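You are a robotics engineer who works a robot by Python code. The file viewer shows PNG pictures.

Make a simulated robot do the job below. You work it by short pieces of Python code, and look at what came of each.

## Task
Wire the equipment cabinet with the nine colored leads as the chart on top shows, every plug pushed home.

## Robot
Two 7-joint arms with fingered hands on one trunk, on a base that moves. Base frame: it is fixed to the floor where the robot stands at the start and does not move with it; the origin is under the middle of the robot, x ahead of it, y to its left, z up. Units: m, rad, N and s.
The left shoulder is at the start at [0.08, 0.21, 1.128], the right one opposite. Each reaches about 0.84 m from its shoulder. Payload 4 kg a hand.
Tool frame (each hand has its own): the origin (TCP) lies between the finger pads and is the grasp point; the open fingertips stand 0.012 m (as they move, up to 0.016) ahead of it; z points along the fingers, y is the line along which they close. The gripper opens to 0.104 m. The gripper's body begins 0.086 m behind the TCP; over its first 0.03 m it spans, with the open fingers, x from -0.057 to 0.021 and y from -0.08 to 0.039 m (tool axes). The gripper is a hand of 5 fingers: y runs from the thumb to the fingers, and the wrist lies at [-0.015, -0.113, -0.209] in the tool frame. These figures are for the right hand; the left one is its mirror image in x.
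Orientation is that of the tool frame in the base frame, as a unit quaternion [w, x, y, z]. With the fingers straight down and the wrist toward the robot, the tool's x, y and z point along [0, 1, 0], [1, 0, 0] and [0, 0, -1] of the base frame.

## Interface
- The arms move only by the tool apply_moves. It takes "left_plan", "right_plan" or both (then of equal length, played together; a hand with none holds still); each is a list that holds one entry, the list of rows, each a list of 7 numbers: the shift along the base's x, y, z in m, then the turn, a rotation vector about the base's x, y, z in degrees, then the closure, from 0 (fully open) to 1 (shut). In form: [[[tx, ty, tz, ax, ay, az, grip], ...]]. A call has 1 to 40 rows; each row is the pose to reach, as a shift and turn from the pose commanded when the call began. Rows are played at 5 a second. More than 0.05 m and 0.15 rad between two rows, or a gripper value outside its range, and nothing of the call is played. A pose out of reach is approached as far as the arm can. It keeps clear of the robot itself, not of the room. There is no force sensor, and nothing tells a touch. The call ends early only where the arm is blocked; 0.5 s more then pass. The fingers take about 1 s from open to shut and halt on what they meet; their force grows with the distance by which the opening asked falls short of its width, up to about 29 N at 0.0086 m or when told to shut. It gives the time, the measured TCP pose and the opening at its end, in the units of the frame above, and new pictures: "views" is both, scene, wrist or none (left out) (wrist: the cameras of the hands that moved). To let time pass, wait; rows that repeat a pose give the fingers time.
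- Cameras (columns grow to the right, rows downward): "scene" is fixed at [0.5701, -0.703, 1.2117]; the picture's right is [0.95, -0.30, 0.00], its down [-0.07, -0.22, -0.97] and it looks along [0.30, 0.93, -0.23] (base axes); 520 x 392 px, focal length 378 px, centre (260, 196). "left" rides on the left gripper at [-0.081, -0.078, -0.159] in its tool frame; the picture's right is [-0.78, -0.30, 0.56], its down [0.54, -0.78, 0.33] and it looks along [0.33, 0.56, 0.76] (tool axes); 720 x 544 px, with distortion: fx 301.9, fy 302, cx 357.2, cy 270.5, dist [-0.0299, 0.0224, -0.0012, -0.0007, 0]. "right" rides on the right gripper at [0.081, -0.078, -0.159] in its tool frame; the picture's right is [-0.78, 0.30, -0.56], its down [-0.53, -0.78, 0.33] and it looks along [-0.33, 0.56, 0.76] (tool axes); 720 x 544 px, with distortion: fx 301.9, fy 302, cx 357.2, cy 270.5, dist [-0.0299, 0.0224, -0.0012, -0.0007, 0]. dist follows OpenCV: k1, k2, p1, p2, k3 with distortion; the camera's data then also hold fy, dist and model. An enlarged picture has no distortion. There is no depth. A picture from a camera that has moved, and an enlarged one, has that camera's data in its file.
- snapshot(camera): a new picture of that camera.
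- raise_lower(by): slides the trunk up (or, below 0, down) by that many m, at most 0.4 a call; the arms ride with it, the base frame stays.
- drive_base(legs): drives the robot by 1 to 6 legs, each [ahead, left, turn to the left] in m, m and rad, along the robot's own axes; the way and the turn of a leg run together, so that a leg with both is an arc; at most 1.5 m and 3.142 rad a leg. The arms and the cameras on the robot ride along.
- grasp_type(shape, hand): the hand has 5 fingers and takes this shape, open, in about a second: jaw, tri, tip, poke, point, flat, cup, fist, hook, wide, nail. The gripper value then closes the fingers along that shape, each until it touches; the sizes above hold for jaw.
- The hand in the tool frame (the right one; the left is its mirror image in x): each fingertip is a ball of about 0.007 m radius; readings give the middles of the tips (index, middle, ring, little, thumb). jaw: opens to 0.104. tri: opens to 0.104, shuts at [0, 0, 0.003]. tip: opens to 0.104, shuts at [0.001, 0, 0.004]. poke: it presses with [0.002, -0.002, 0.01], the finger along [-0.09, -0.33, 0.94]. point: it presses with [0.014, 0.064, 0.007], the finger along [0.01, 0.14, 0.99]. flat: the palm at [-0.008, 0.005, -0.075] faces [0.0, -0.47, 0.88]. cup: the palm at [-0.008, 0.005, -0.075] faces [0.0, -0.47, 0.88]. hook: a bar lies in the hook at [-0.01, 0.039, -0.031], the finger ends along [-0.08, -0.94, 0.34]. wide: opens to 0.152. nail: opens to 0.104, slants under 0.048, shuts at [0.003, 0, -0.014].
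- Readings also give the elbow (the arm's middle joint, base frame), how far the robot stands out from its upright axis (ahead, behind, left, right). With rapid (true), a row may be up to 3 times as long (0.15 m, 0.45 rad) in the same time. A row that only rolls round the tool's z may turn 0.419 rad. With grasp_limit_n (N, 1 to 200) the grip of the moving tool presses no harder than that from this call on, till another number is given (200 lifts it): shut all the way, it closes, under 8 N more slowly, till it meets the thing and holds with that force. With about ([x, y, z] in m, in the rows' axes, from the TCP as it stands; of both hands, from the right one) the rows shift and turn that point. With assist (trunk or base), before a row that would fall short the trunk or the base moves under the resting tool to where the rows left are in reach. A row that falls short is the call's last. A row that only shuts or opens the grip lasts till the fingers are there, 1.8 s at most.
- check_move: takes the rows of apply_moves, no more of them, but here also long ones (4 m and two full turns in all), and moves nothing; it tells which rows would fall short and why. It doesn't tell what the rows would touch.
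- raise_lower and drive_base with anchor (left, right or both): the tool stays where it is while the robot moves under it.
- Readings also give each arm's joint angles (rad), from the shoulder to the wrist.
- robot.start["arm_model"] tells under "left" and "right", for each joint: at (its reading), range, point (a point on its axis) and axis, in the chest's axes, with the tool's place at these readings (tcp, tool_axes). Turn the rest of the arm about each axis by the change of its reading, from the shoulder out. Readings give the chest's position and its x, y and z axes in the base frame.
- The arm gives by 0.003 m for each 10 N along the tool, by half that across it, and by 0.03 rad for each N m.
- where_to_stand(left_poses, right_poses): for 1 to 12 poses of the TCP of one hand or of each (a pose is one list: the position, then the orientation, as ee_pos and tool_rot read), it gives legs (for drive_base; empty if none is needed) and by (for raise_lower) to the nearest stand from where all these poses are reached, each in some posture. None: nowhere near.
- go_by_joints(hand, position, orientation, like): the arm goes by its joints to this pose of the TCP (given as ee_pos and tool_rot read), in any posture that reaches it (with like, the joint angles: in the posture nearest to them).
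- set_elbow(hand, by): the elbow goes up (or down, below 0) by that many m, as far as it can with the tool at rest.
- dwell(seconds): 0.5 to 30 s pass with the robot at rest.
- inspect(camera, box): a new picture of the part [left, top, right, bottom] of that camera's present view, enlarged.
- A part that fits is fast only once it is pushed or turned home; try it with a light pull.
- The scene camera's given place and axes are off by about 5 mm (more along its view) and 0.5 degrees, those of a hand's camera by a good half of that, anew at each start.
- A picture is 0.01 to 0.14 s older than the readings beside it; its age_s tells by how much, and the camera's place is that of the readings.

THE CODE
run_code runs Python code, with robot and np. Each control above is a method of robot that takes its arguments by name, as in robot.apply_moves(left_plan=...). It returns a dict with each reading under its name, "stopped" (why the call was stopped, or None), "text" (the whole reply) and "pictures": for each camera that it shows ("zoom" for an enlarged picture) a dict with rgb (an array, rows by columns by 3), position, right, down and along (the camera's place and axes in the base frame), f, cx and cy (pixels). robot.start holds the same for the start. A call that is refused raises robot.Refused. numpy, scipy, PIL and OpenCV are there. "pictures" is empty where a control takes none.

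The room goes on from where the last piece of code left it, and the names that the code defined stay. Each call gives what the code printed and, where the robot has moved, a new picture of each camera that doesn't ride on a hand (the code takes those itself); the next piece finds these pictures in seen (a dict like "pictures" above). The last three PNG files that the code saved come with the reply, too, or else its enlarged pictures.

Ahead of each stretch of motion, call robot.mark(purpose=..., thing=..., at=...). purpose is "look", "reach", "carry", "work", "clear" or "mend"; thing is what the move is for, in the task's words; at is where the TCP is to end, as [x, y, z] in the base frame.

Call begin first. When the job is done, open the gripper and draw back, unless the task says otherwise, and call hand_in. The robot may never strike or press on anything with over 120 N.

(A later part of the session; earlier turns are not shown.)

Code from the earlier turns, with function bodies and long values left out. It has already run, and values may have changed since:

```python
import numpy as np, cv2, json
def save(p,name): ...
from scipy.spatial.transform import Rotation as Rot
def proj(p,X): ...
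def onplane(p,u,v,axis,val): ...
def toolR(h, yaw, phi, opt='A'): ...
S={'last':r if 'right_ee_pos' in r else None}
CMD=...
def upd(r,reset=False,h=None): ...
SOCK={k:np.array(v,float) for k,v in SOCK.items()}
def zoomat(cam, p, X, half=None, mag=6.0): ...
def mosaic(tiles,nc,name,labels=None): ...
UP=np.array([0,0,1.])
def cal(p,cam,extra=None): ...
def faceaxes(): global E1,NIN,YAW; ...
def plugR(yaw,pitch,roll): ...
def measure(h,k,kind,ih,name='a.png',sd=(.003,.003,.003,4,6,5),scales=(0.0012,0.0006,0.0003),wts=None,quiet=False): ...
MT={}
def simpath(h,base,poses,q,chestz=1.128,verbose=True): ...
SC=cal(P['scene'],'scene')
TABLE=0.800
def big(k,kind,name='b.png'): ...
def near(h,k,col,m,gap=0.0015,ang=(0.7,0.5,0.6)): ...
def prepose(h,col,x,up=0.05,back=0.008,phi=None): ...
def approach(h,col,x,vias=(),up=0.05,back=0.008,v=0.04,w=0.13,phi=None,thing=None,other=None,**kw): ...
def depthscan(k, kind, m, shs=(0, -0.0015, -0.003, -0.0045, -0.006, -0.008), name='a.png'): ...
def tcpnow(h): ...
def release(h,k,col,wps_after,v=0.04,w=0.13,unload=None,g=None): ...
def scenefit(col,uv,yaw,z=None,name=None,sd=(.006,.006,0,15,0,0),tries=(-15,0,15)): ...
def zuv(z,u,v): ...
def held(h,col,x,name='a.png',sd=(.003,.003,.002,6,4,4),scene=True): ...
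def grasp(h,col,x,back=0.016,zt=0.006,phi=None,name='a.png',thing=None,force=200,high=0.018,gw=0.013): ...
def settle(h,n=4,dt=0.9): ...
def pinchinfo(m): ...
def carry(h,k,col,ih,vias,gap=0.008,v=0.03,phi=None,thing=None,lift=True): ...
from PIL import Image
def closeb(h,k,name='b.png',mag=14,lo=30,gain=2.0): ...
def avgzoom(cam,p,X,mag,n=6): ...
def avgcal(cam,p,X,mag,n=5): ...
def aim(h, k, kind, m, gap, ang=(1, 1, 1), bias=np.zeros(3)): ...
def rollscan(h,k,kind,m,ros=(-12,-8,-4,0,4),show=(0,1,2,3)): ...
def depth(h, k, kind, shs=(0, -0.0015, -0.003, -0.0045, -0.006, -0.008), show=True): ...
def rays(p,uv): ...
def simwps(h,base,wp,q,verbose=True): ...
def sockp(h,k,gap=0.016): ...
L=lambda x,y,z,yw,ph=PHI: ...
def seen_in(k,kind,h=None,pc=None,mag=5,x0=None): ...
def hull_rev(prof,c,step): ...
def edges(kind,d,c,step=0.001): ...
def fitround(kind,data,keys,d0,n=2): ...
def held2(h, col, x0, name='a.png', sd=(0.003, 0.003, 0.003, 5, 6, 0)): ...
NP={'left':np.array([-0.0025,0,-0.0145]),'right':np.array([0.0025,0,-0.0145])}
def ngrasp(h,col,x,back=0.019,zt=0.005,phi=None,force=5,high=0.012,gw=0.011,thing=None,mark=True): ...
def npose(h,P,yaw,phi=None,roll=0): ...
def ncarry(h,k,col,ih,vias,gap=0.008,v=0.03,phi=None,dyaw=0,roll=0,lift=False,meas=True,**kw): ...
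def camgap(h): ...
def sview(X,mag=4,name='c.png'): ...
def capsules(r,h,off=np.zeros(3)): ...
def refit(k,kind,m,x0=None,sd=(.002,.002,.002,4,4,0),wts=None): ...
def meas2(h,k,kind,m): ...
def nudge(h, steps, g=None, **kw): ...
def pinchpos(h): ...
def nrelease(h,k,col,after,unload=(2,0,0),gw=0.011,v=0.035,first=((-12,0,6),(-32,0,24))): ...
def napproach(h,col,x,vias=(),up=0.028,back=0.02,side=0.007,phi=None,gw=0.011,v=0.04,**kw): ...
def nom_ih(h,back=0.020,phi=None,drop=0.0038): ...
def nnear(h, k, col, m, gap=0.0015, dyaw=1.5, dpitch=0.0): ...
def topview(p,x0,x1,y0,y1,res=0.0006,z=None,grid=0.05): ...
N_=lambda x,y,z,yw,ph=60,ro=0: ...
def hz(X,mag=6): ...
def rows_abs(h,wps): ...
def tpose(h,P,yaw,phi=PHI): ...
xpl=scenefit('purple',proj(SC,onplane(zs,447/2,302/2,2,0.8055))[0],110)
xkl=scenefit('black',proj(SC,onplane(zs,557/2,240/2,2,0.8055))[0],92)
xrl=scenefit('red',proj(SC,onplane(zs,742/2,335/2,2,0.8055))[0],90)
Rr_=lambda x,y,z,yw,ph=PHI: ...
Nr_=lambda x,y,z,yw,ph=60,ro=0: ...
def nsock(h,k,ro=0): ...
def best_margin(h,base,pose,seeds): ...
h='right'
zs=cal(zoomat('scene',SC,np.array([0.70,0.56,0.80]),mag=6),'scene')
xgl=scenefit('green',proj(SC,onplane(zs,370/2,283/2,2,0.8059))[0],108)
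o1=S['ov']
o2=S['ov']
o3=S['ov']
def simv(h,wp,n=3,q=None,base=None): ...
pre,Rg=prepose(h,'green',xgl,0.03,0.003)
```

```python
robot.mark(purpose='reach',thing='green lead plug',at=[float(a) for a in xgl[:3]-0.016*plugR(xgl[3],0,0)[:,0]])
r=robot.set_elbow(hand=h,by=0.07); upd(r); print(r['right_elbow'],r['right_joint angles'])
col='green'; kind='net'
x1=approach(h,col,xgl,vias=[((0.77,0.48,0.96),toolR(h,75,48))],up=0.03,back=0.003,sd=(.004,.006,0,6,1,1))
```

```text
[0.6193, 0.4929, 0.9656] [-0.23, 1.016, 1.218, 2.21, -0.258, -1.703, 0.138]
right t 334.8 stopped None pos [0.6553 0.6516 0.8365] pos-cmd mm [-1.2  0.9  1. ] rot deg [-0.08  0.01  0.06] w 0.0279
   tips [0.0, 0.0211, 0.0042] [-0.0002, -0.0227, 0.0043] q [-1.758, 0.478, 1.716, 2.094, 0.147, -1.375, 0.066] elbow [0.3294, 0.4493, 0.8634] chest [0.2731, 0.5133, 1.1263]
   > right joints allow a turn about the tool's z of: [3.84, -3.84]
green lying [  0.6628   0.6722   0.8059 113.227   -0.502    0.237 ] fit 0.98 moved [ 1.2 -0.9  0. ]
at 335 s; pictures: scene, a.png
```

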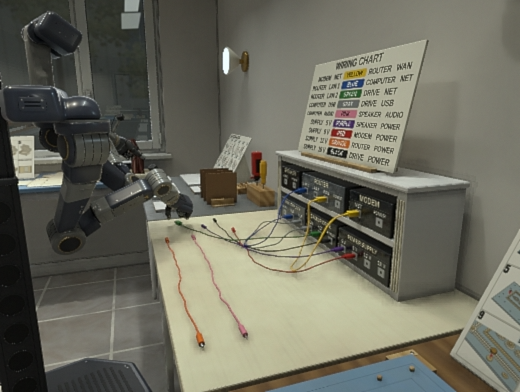

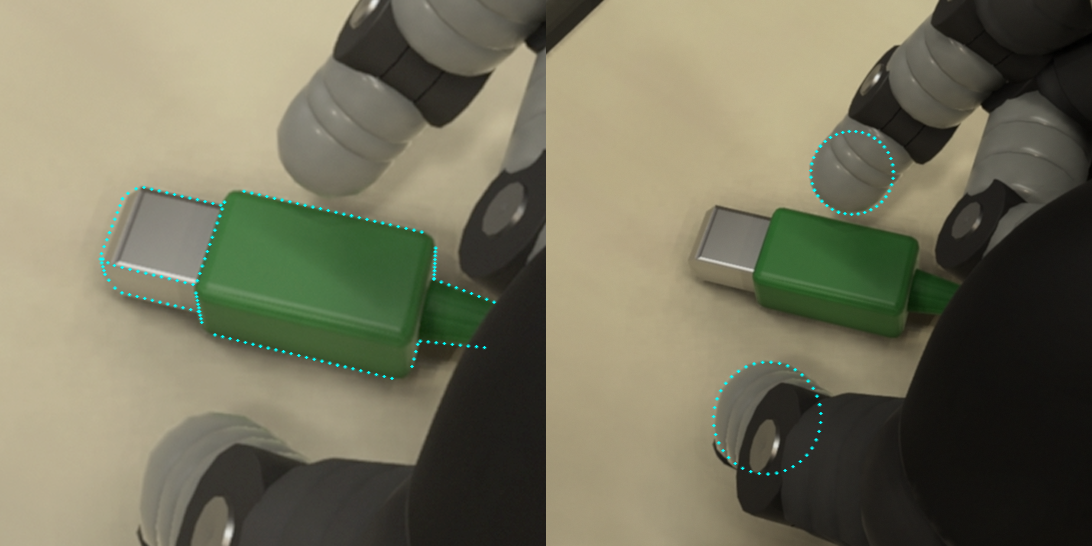

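```python
x1[3]=112.5
IH=grasp(h,col,x1,back=0.018,zt=0.0072,high=0.012,force=200)
q=simv(h,[(CMD[h]['p'],CMD[h]['R']),Rr_(0.70,0.63,0.87,100),Rr_(0.80,0.55,0.94,66),Rr_(0.89,0.42,0.99,24),Rr_(0.97,0.34,0.98,4),sockp(h,'lan2')],n=2)
```

```text
right t 337.8 stopped None pos [0.6694 0.6543 0.8103] pos-cmd mm [-1.   0.4  1.3] rot deg [-0.19  0.04 -0.11] w 0.0173
   tips [0.0021, 0.0106, 0.0024] [0.0013, -0.0138, 0.0012] q [-1.71, 0.443, 1.717, 1.993, 0.215, -1.318, 0.014] elbow [0.3388, 0.4457, 0.8579] chest [0.2728, 0.5132, 1.1263]
   > right joints allow a turn about the tool's z of: [3.665, -3.665]
held [  0.6599   0.6722   0.806  112.2857  -3.787    1.4304] fit 1.04 in hand [ 0.0143 -0.0015  0.016 ] pinch in plug axes [-18.7   0.1   2.6]
[0.685 0.642 0.84 ] err 0.0000 margin 0.26 [-1.61  0.57  1.69  2.07  0.08 -1.38 -0.  ] elbow [0.337 0.489 0.877] rel [ 0.05 -0.05]
[0.7  0.63 0.87] err 0.0000 margin 0.37 [-1.5   0.44  1.46  2.14  0.04 -1.43  0.27] elbow [0.364 0.459 0.855] rel [ 0.07 -0.09]
[0.75  0.59  0.905] err 0.0000 margin 0.40 [-1.19  0.44  1.14  2.17 -0.16 -1.48  0.52] elbow [0.402 0.465 0.853] rel [ 0.11 -0.09]
[0.8  0.55 0.94] err 0.0000 margin 0.44 [-1.1   0.72  1.13  2.12 -0.51 -1.45  0.52] elbow [0.424 0.536 0.898] rel [ 0.15 -0.03]
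[0.845 0.485 0.965] err 0.0000 margin 0.52 [-1.04  0.99  1.19  2.05 -0.89 -1.29  0.61] elbow [0.445 0.589 0.957] rel [0.19 0.01]
[0.89 0.42 0.99] err 0.0000 margin 0.70 [-0.89  1.18  1.17  1.87 -1.26 -1.17  0.89] elbow [0.491 0.607 1.006] rel [0.24 0.01]
[0.93  0.38  0.985] err 0.0000 margin 0.88 [-0.73  1.2   1.16  1.69 -1.38 -1.13  1.08] elbow [0.533 0.595 1.014] rel [ 0.27 -0.01]
[0.97 0.34 0.98] err 0.0000 margin 0.86 [-0.55  1.22  1.11  1.47 -1.48 -1.15  1.31] elbow [0.578 0.57  1.016] rel [ 0.31 -0.05]
[1.006 0.333 0.972] err 0.0000 margin 0.86 [-0.43  1.22  1.06  1.3  -1.47 -1.15  1.4 ] elbow [0.604 0.548 1.015] rel [ 0.32 -0.08]
[1.042 0.326 0.965] err 0.0000 margin 0.86 [-0.3   1.23  0.99  1.11 -1.46 -1.15  1.51] elbow [0.63  0.523 1.018] rel [ 0.34 -0.11]
at 338 s; pictures: scene, a.png
```

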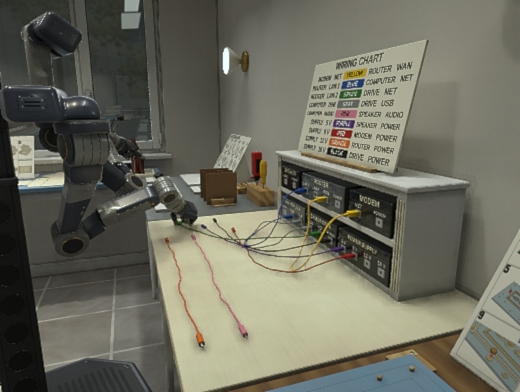

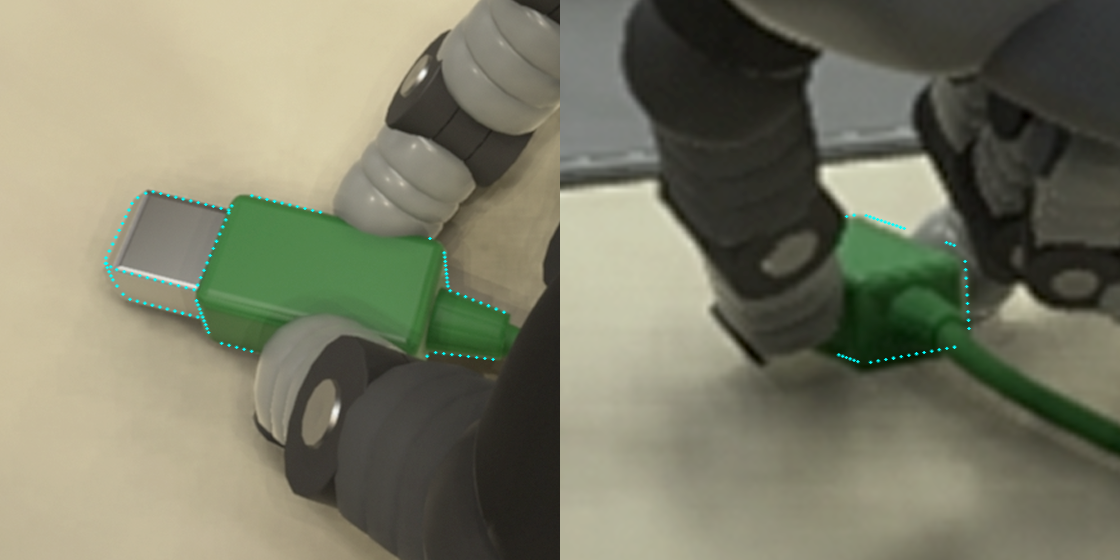

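```python
k='lan2'
m=carry(h,k,col,IH,[((0.70,0.63,0.88),100),((0.795,0.545,0.955),66),((0.885,0.42,0.995),24),((0.965,0.34,0.98),4)],v=0.035,gap=0.009)
save(S['m']['p'],'b.png'); sview([0.88,0.38,0.88],3.5)
```

```text
right t 343.1 stopped None pos [1.0153 0.3239 0.9631] pos-cmd mm [ 0.8  0.5 -1.4] rot deg [-0.22  0.02 -0.01] w 0.0168
   tips [0.0012, 0.0114, 0.0028] [0.0032, -0.0153, 0.0018] q [-0.386, 1.192, 1.014, 1.258, -1.445, -1.161, 1.442] elbow [0.6088, 0.5365, 1.0088] chest [0.2751, 0.5125, 1.1276]
   > right joints allow a turn about the tool's z of: [1.745, -4.712]
reg 0.85 shift [-0.1 -0.9  0.3] fit 1.82 tip-socket mm: in -8.5 right 0.3 up 0.3 | shoulder in -22.1 | yaw -2.8 pitch 0.3 roll 4.3 | vs expected [ 1.  -0.3  0.3]
  pinch in plug axes [-18.9  -0.1   3.5]
at 343 s; pictures: scene, a.png, b.png, c.png
```

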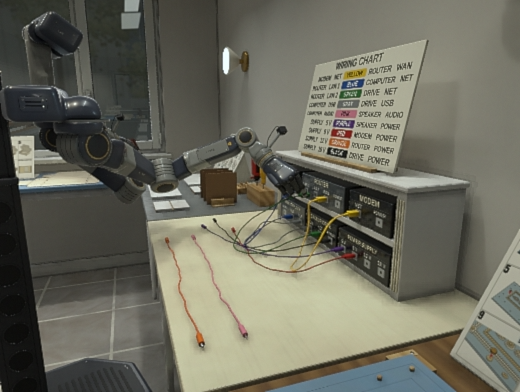

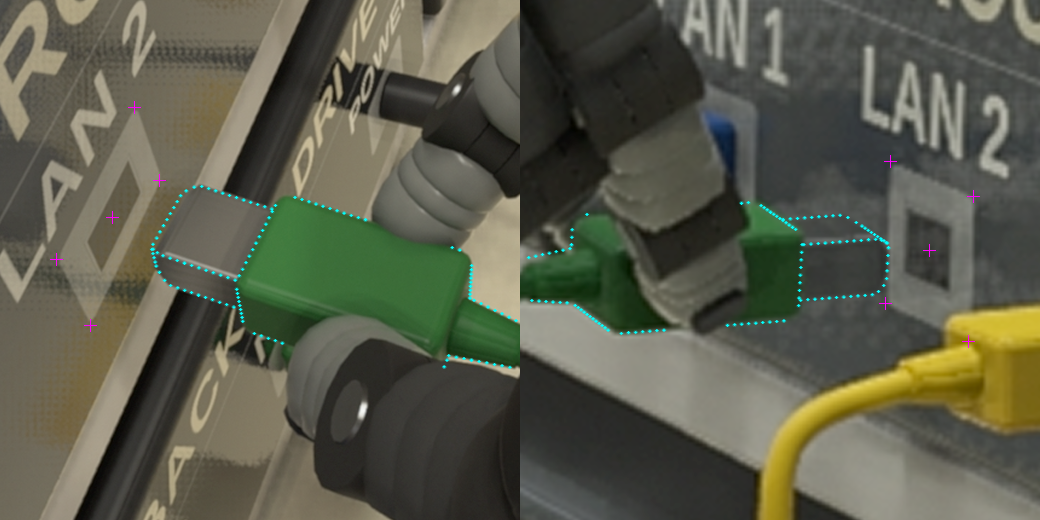

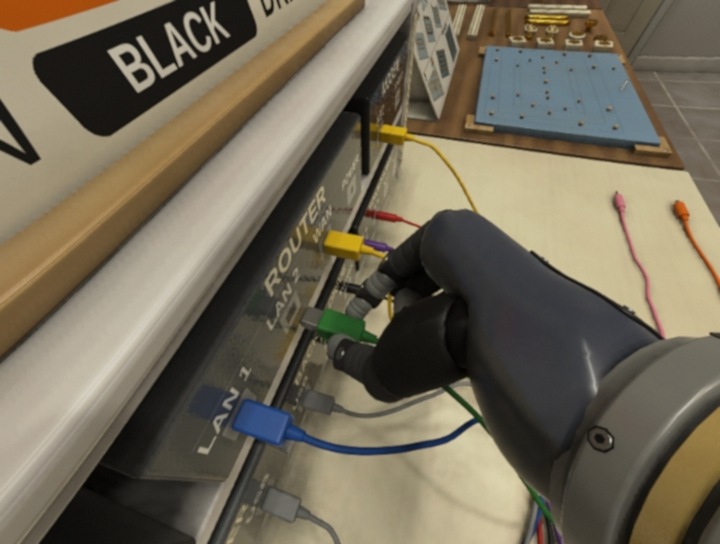

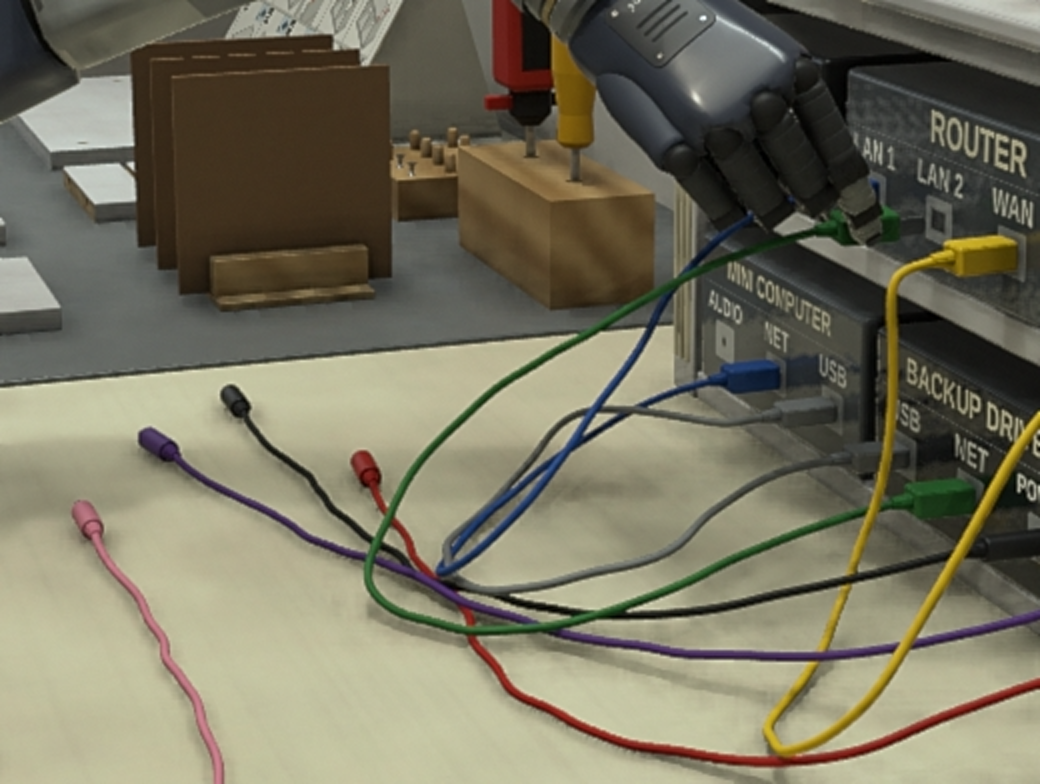

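```python
import inspect as _I
m=near(h,k,col,m,gap=0.0015,ang=(0.5,0.5,0.8)); pinchinfo(m); camgap(h); big(k,kind)
```

```text
align dT mm [ 7.1 -0.  -0.1] turn [-3.5  0.1  1.4]
right t 344.0 stopped None pos [1.0229 0.3235 0.9631] pos-cmd mm [ 1.  -0.1 -0.9] rot deg [ 0.01  0.05 -0.04] w 0.0165
   tips [0.0012, 0.0114, 0.0028] [0.0032, -0.0153, 0.0018] q [-0.374, 1.175, 0.99, 1.227, -1.468, -1.14, 1.449] elbow [0.6142, 0.5309, 1.0031] chest [0.2752, 0.5125, 1.1276]
   > right joints allow a turn about the tool's z of: [1.745, -4.538]
reg 0.78 shift [-1.5 -0.8 -0.2] fit 1.79 tip-socket mm: in -1.8 right 0.1 up -0.5 | shoulder in -15.4 | yaw -1.6 pitch 0.4 roll 0.4 | vs expected [-0.2  0.6  0.9]
  pinch in plug axes [-18.6  -0.6   2.7]
  camera centre 68.3 mm from the face, y 0.409 z 1.130
at 344 s; pictures: scene, a.png, b.png
```

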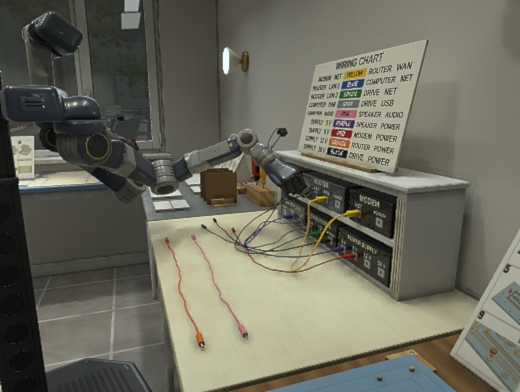

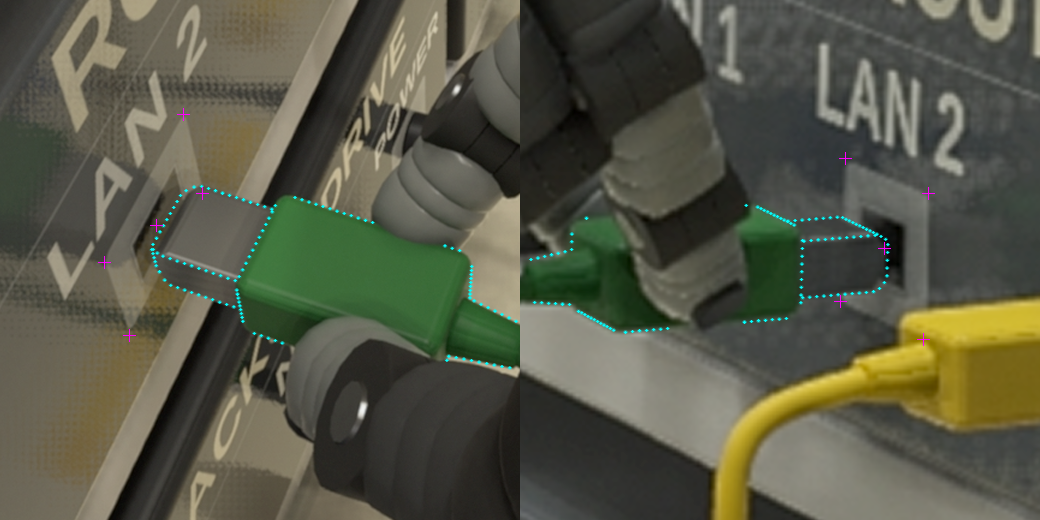

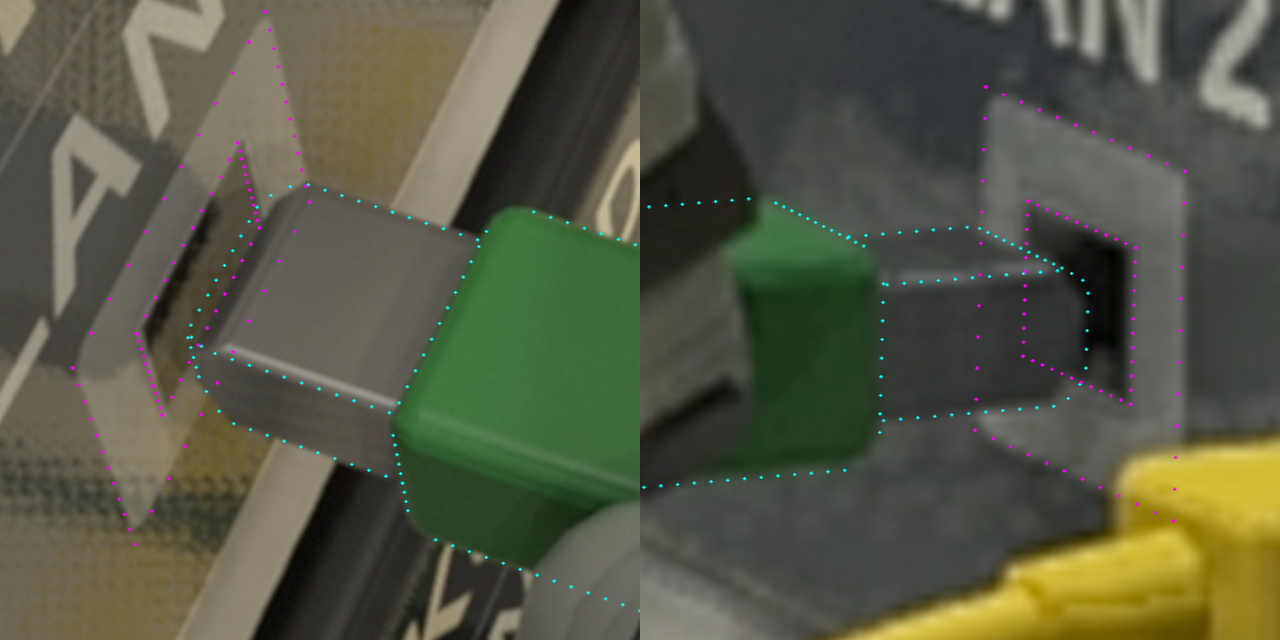

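```python
r=nudge(h,[(1.2,-0.1,0.5),(3.2,-0.2,0.6),(5.5,-0.6,0.6),(7.8,-1.2,0.6)])
m=measure(h,k,kind,m['ih'],sd=(.003,.003,.003,6,6,5),scales=(0.002,0.0012,0.0006,0.0003)); pinchinfo(m); big(k,kind)
```

```text
right t 345.3 stopped None pos [1.0268 0.3245 0.9645] pos-cmd mm [-2.8 -0.6 -0.1] rot deg [-0.14  0.14 -0.33] w 0.0171
   tips [0.0032, 0.0116, 0.0028] [0.0017, -0.0134, 0.0017] q [-0.356, 1.187, 0.981, 1.189, -1.478, -1.143, 1.47] elbow [0.6179, 0.5237, 1.0064] chest [0.2741, 0.5116, 1.1276]
   > right joints allow a turn about the tool's z of: [1.745, -4.538]
reg 0.73 shift [-0.9 -1.1  0.2] fit 1.86 tip-socket mm: in 3.8 right 0.2 up 0.1 | shoulder in -9.8 | yaw -0.2 pitch -2.3 roll -1.5 | vs expected [-0.2 -0.2 -0.4]
  pinch in plug axes [-18.3  -0.9   2.5]
at 345 s; pictures: scene, a.png, b.png
```

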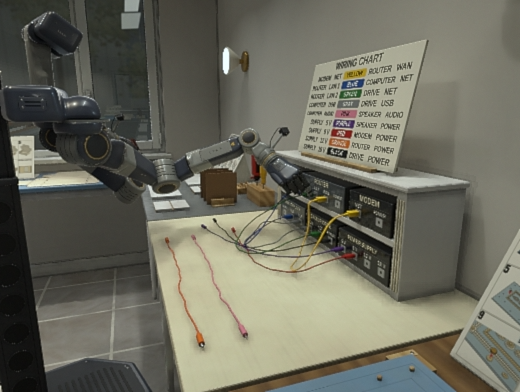

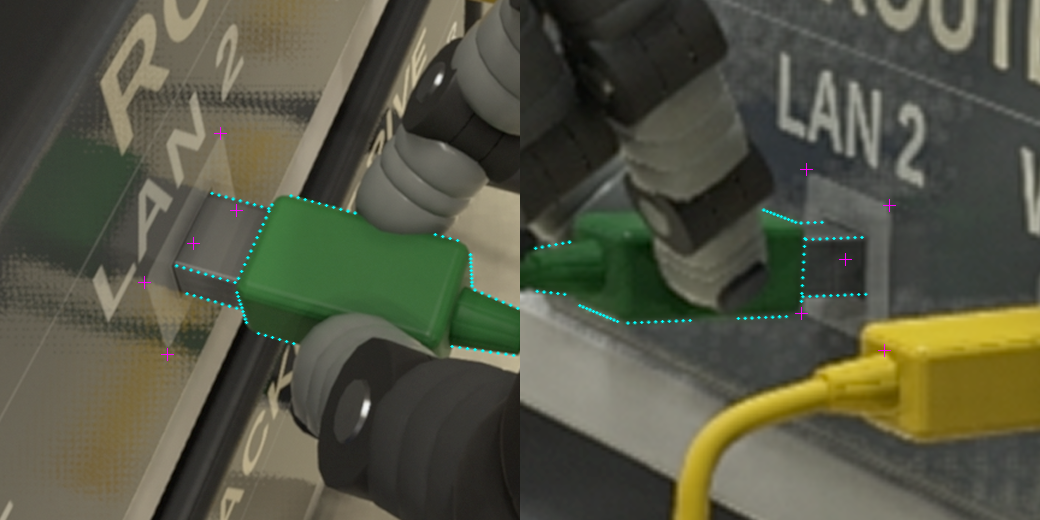

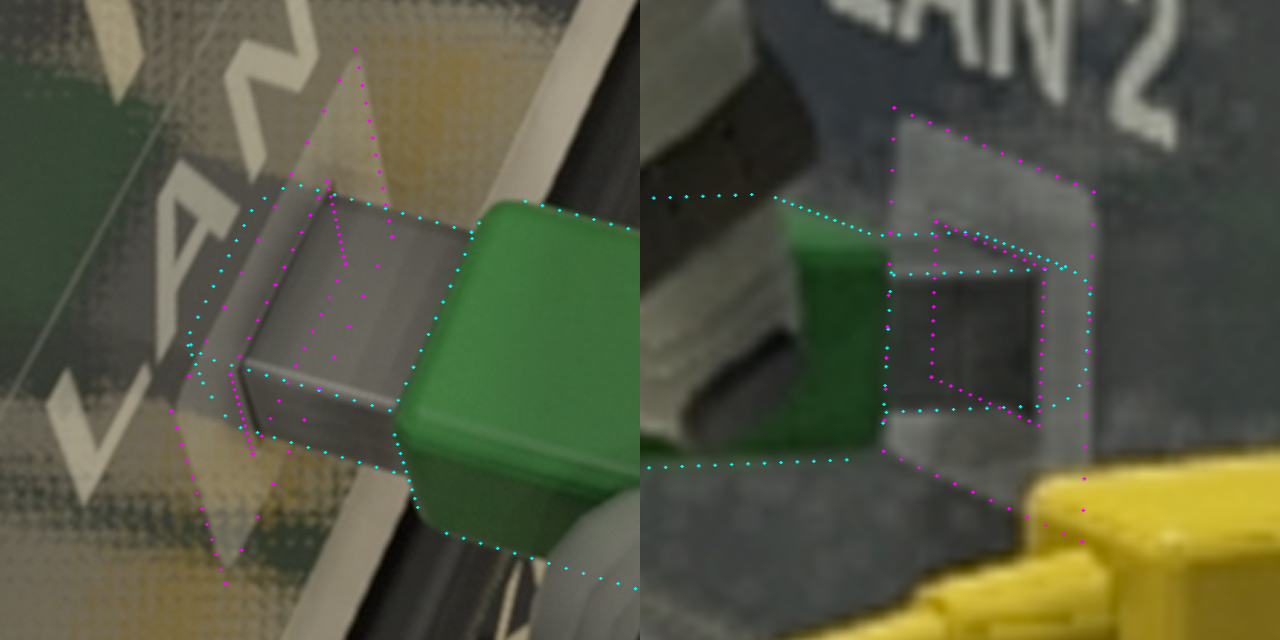

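```python
r=nudge(h,[(2.5,-0.9,-0.3),(5,-1.7,-0.5),(7.5,-2.4,-0.7),(10,-3.0,-0.8),(12.5,-3.6,-0.8),(15,-4.2,-0.8)])
m=measure(h,k,kind,m['ih'],sd=(.003,.003,.003,5,5,4)); pinchinfo(m); md=depth(h,k,kind)
```

```text
right t 346.8 stopped None pos [1.0402 0.3265 0.9655] pos-cmd mm [-4.2 -3.4  1.7] rot deg [ 0.    0.17 -0.77] w 0.0143
   tips [0.0008, 0.0103, 0.0027] [0.0007, -0.0133, 0.0023] q [-0.319, 1.206, 0.962, 1.108, -1.497, -1.148, 1.518] elbow [0.6241, 0.5201, 1.0115] chest [0.2727, 0.5121, 1.1269]
   > right joints allow a turn about the tool's z of: [1.571, -4.363]
reg 0.62 shift [-1.2 -1.4  0.3] fit 1.66 tip-socket mm: in 13.2 right 0.3 up 0.3 | shoulder in -0.4 | yaw -1.5 pitch 0.1 roll -2.8 | vs expected [-1.7 -1.4 -0.9]
  pinch in plug axes [-17.7   0.7   2.9]
reg 0.61 shift [-1.2 -1.4  0.3]
depth scan [('-0.4', '1.66'), ('-0.4', '1.65'), ('-0.4', '1.63'), ('-0.4', '1.60'), ('-6.0', '1.05'), ('-6.8', '0.94')]
  shoulder in -0.4 right -0.1 up 0.4 yaw -1.4 pitch 0.1 roll -2.2 pinch in plug axes [-17.6   0.5   2.9]
at 347 s; pictures: scene, a.png, b.png
```

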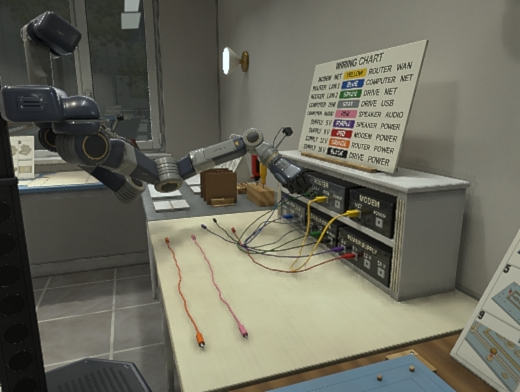

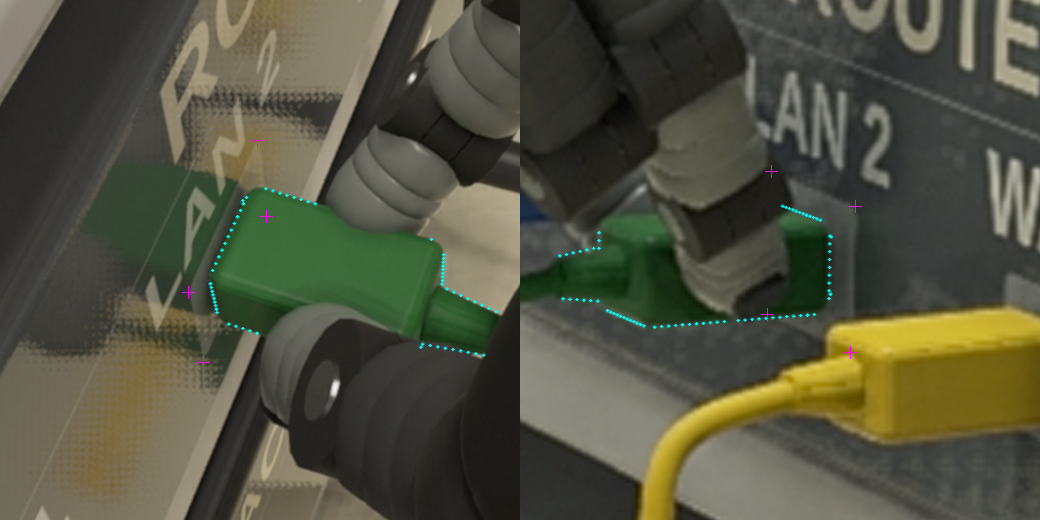

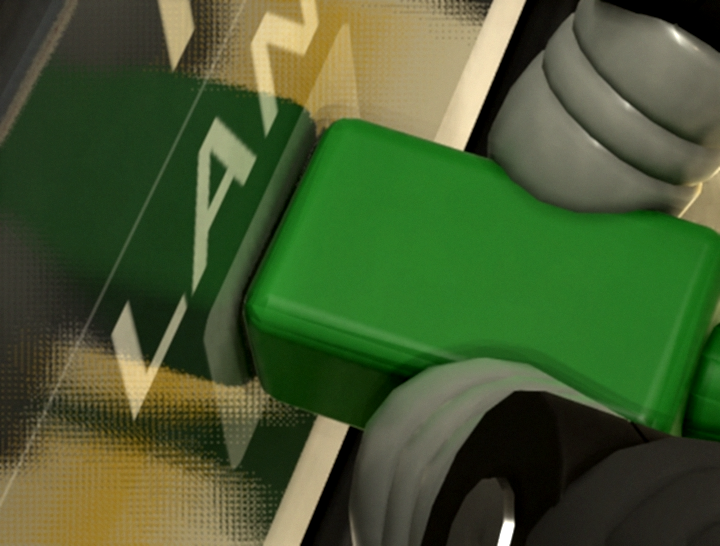

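```python
r=nudge(h,[(-3.5,2,0.4),(-7,4,0.8),(-9.5,5.2,0.8)])
m=measure(h,k,kind,S['m']['ih'] if 'ih' in S['m'] else m['ih'],sd=(.003,.003,.003,5,5,4)); pinchinfo(m); closeb(h,k,mag=10,lo=20,gain=1.8)
```

```text
right t 347.6 stopped None pos [1.0376 0.3255 0.9636] pos-cmd mm [ 2.5  1.2 -1. ] rot deg [-0.06 -0.07 -0.18] w 0.0142
   tips [0.0008, 0.0103, 0.0027] [0.0024, -0.0141, 0.0011] q [-0.342, 1.206, 0.993, 1.154, -1.496, -1.124, 1.484] elbow [0.6233, 0.5295, 1.0085] chest [0.2763, 0.5117, 1.1282]
   > right joints allow a turn about the tool's z of: [1.571, -4.538]
reg 0.66 shift [-0.6 -0.5  0.1] fit 1.67 tip-socket mm: in 13.2 right 0.3 up 0.2 | shoulder in -0.4 | yaw -1.5 pitch 0.1 roll -3.2 | vs expected [1.6 0.4 0.6]
  pinch in plug axes [-19.    0.5   3.1]
at 348 s; pictures: scene, a.png, b.png
```

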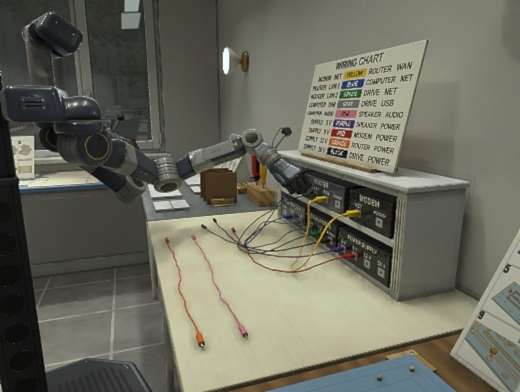

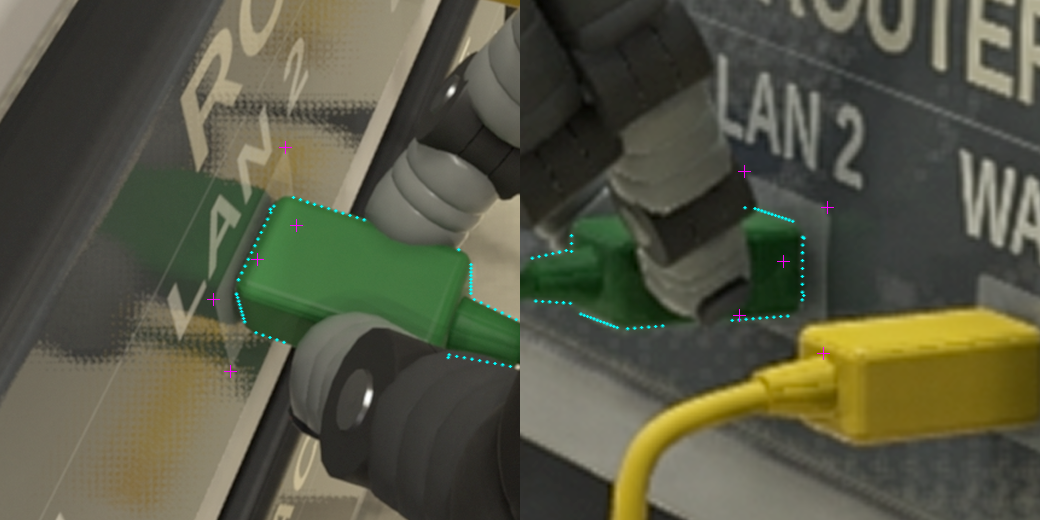

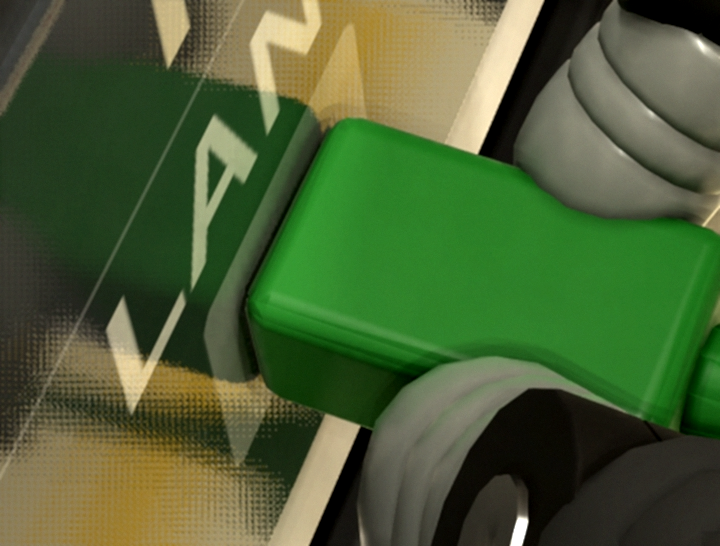

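```python
ovs=[]
for nm,c_,xx in(('xpl','purple',xpl),('xkl','black',xkl),('xrl','red',xrl)):
    uv=proj(SC,(xx[:3]-0.012*plugR(*xx[3:])[:,0])[None])[0]
    xn=scenefit(c_,uv,xx[3],tries=(-8,0,8)); print('  was',xx); globals()[nm+'2']=xn; ovs.append(S['ov'])
mosaic(ovs,3,'a.png')
z=cal(zoomat('scene',SC,np.array([0.80,0.5,0.8]),mag=2.6),'scene')
Image.fromarray(topview(z,0.56,1.08,0.1,0.76,res=0.0007)).save('b.png')
sview([0.82,0.5,0.82],mag=3)
```

```text
purple [  0.7447   0.6056   0.8054 103.6284   0.       0.    ] 1.27
  was [  0.7447   0.6056   0.8054 103.6796   0.       0.    ]
black [ 0.7998  0.6723  0.8054 90.9354  0.      0.    ] 1.22
  was [ 0.8     0.6723  0.8054 91.0353  0.      0.    ]
red [ 0.8423  0.5349  0.8054 85.4788  0.      0.    ] 1.13
  was [ 0.8423  0.5348  0.8054 85.5674  0.      0.    ]
at 348 s; pictures: a.png, b.png, c.png
```

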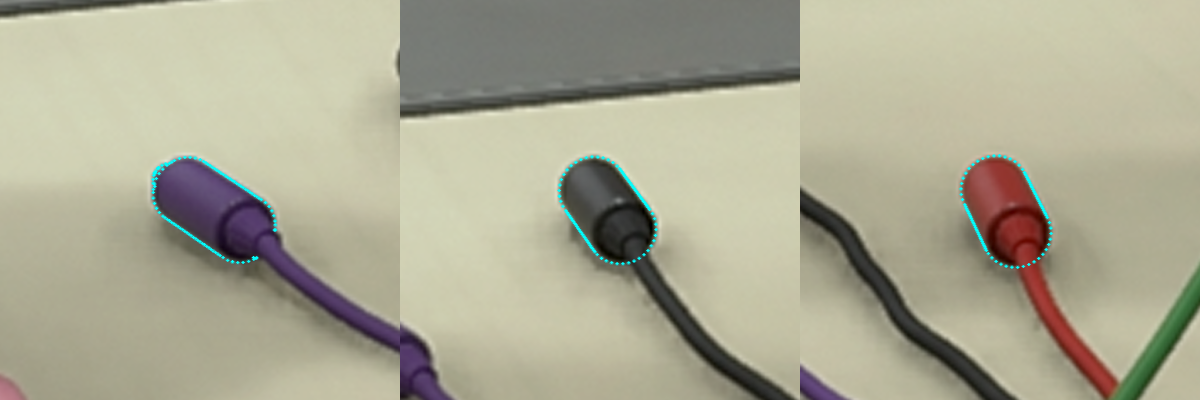

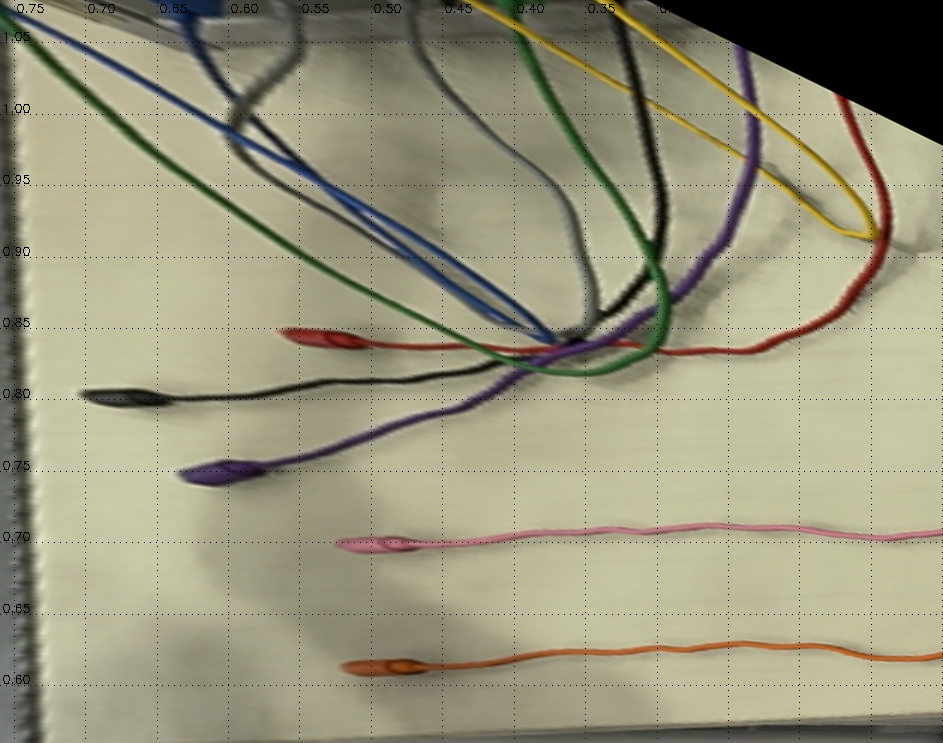

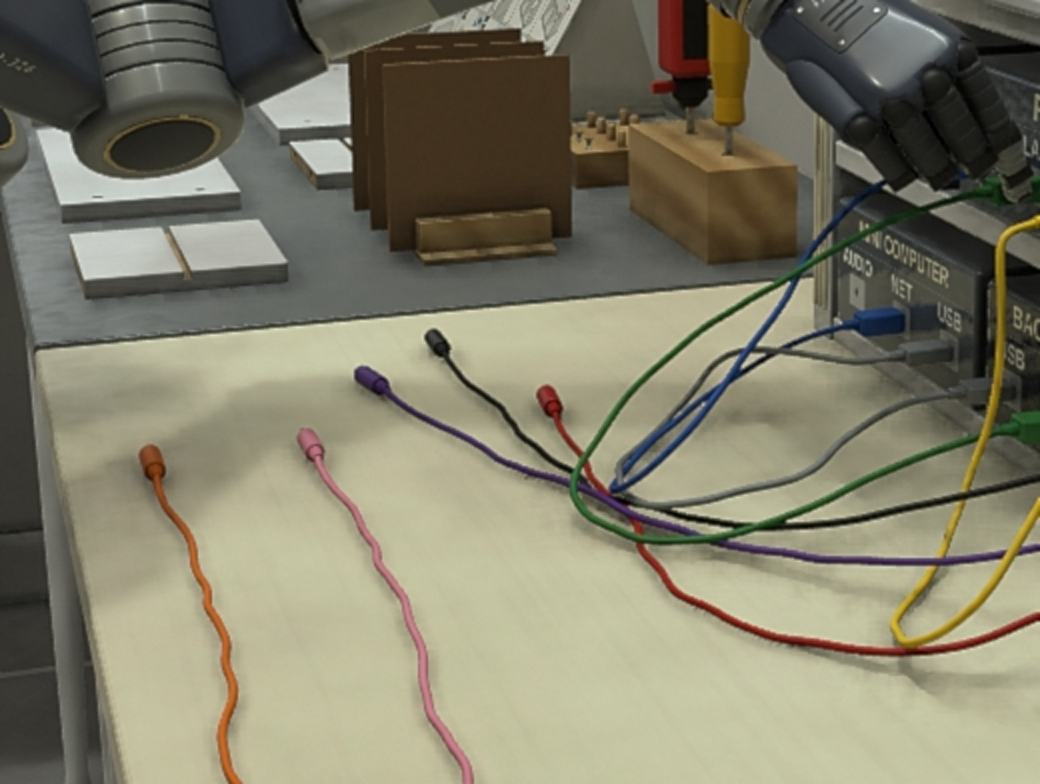

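```python
xpl=xpl2; h='right'
for uv in((297,156),(392,177)): print('chart corner',onplane(SC,*uv,2,1.06))
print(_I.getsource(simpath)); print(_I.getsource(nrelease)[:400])
a=plugR(xpl[3],0,0)[:,0]; G=xpl[:3]-0.02*a
c=CMD[h]
wp=[(c['p'],c['R']),(c['p']-NIN*0.06+UP*0.07,c['R']),npose(h,(0.86,0.46,0.98),45,56),npose(h,(0.77,0.56,0.88),90),npose(h,G,xpl[3]),npose(h,(0.77,0.60,0.88),85),npose(h,(0.88,0.56,0.96),35),npose(h,(0.98,0.495,0.97),5),nsock(h,'sp_power')]
simv(h,wp,n=2)
P,R=npose(h,SOCK['sp_power']-NIN*0.0195+UP*0.004,YAW,60); print('cam',P+R@MT[h][0])
```

```text
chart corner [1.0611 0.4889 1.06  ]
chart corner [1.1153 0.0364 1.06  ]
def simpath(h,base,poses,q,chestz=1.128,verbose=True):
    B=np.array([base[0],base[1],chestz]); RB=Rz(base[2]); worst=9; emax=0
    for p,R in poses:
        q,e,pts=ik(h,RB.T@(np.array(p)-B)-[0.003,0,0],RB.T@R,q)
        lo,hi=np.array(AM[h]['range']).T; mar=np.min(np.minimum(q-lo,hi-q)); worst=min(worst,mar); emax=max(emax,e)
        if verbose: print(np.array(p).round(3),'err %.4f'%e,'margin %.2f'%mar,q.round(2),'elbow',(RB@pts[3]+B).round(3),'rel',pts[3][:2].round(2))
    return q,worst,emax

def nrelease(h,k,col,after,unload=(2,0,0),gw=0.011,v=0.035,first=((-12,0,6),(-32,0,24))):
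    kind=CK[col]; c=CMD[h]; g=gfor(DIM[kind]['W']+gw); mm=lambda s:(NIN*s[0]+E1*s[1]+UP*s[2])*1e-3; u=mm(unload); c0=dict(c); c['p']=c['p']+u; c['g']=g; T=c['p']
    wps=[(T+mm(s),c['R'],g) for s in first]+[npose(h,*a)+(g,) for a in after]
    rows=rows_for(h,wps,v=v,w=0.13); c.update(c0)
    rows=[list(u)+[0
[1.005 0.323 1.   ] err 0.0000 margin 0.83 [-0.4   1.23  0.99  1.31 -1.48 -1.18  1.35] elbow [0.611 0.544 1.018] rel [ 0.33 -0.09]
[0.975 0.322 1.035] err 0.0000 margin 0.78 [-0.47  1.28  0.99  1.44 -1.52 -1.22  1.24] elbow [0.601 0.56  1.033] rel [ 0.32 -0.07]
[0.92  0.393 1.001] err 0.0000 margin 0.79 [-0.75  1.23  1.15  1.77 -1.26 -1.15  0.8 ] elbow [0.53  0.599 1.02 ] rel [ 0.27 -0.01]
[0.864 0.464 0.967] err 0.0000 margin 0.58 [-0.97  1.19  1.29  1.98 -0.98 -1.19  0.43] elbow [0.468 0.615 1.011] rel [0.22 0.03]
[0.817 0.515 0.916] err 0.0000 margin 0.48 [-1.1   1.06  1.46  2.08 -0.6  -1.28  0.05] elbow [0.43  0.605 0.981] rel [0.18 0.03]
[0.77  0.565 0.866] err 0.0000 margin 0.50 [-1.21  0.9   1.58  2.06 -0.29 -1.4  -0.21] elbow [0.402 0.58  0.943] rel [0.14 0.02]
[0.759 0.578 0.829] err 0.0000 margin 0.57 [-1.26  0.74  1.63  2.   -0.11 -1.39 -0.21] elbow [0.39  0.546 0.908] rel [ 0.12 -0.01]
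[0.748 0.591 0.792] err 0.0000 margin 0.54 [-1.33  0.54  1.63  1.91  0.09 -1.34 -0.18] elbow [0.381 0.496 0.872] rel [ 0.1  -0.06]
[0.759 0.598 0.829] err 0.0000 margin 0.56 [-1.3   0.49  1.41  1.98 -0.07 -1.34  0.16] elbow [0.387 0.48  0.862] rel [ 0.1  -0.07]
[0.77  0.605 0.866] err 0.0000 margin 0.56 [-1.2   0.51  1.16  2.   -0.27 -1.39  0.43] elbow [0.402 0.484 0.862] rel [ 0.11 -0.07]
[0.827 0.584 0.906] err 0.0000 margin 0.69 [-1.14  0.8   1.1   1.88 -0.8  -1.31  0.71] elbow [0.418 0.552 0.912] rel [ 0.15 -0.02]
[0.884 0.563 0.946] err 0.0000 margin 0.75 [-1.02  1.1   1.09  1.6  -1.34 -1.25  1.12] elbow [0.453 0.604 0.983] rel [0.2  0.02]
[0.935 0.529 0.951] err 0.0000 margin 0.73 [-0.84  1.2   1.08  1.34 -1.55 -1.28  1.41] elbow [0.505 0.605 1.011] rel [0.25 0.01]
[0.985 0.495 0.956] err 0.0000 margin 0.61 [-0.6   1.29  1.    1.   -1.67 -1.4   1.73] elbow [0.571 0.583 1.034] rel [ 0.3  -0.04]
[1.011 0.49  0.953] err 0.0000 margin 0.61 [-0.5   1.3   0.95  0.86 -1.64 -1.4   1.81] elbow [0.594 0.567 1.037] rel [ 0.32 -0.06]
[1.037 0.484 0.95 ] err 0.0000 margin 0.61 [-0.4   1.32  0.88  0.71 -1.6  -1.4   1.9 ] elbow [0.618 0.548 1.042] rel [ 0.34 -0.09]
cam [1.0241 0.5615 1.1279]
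at 348 s; pictures: none, as the robot has not moved
```

```python
r=release(h,k,col,[npose(h,(0.88,0.44,1.0),40,56),npose(h,(0.79,0.54,0.92),78)],unload=NIN*0.003)
x_,ov=seen_in('lan2','net'); mosaic(ov,1,'a.png')
```

```text
right t 351.9 stopped None pos [0.7906 0.5463 0.9055] pos-cmd mm [-0.5  1.3 -0.7] rot deg [-0.27 -0.   -0.1 ] w 0.029
   tips [0.0004, 0.0224, 0.0046] [-0.0002, -0.022, 0.0036] q [-1.136, 0.843, 1.321, 2.091, -0.471, -1.442, 0.133] elbow [0.4174, 0.5582, 0.9242] chest [0.2744, 0.5125, 1.128]
   > right joints allow a turn about the tool's z of: [3.316, -4.189]
lan2 fit 0.89 in -0.5 right -0.1 up 0.3 yaw 1.1 pitch 0.0 roll -1.2
at 352 s; pictures: scene, a.png
```

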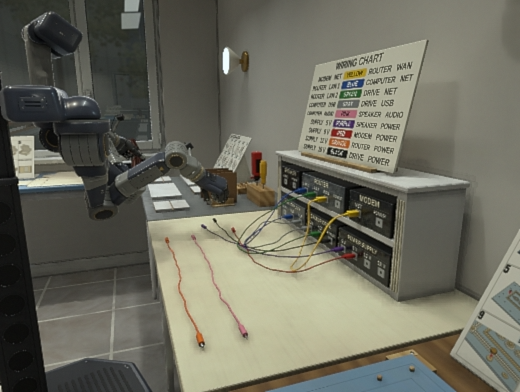

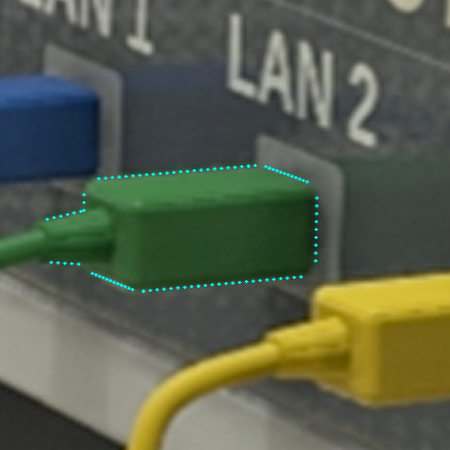

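```python
col='purple'; kind='power'; k='sp_power'; h='right'
print(NP)
robot.mark(purpose='reach',thing='purple lead plug',at=[float(v) for v in npose(h,[G[0],G[1],TABLE+0.005],xpl[3])[0]])
r=robot.grasp_type(shape='nail',hand='right'); upd(r); CMD[h]['g']=0
x=napproach(h,col,xpl,vias=[((0.762,0.575,0.87),98)])
print(x-xpl)
```

```text
{'left': array([-0.0025,  0.    , -0.0145]), 'right': array([ 0.0025,  0.    , -0.0145])}
right t 354.5 stopped None pos [0.742  0.5896 0.8137] pos-cmd mm [0.6 0.1 0.1] rot deg [-0.   -0.19 -0.05] w 0.0269
   tips [0.0035, 0.0184, -0.0144] [0.0021, -0.0223, -0.0145] q [-1.319, 0.593, 1.599, 1.977, 0.031, -1.41, -0.175] elbow [0.383, 0.5042, 0.8797] chest [0.2744, 0.5124, 1.1275]
   > right joints allow a turn about the tool's z of: [3.665, -3.665]
purple lying [  0.7457   0.6064   0.8054 104.7705  -0.0044   0.    ] fit 1.07 moved [1.  0.7 0. ]
[ 0.001   0.0007  0.      1.1421 -0.0044  0.    ]
at 354 s; pictures: scene, a.png
```

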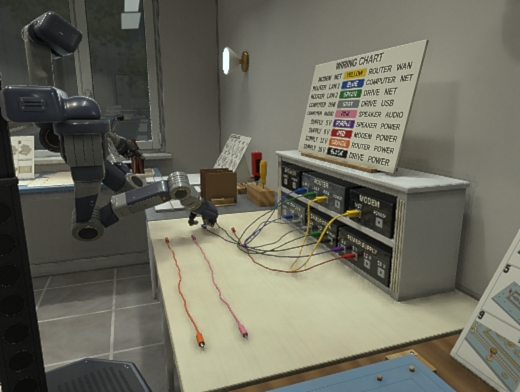

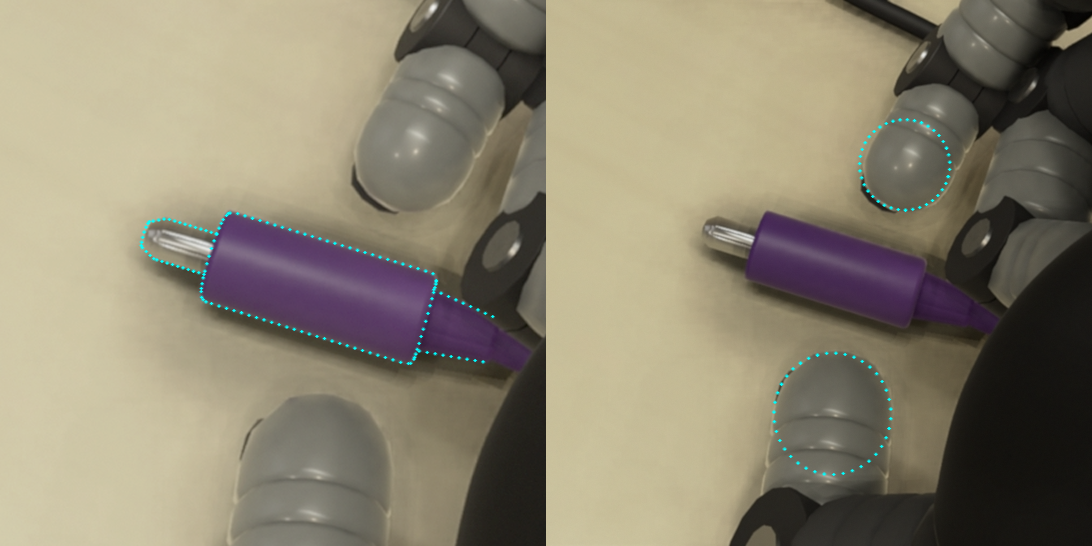

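```python
x[3]=104.2; r=ngrasp(h,col,x,back=0.020,high=0.011)
p,_=settle(h); z=zoomat(h,cal(p,h),np.array(S['last'][h+'_ee_pos'])+CMD[h]['R']@NP[h],mag=4); Image.fromarray(z['rgb']).save('a.png'); sview([0.75,0.59,0.82],mag=6)
```

```text
right t 356.5 stopped None pos [0.75   0.5931 0.7937] pos-cmd mm [0.6 1.2 3.1] rot deg [ 0.1  -0.2  -0.21] w 0.0138
   tips [0.0025, 0.0119, -0.0144] [0.0035, -0.0149, -0.0162] q [-1.312, 0.571, 1.613, 1.904, 0.068, -1.346, -0.195] elbow [0.3878, 0.4989, 0.8752] chest [0.2739, 0.5123, 1.1276]
   > right joints allow a turn about the tool's z of: [3.491, -3.491]
at 356 s; pictures: scene, a.png, c.png
```

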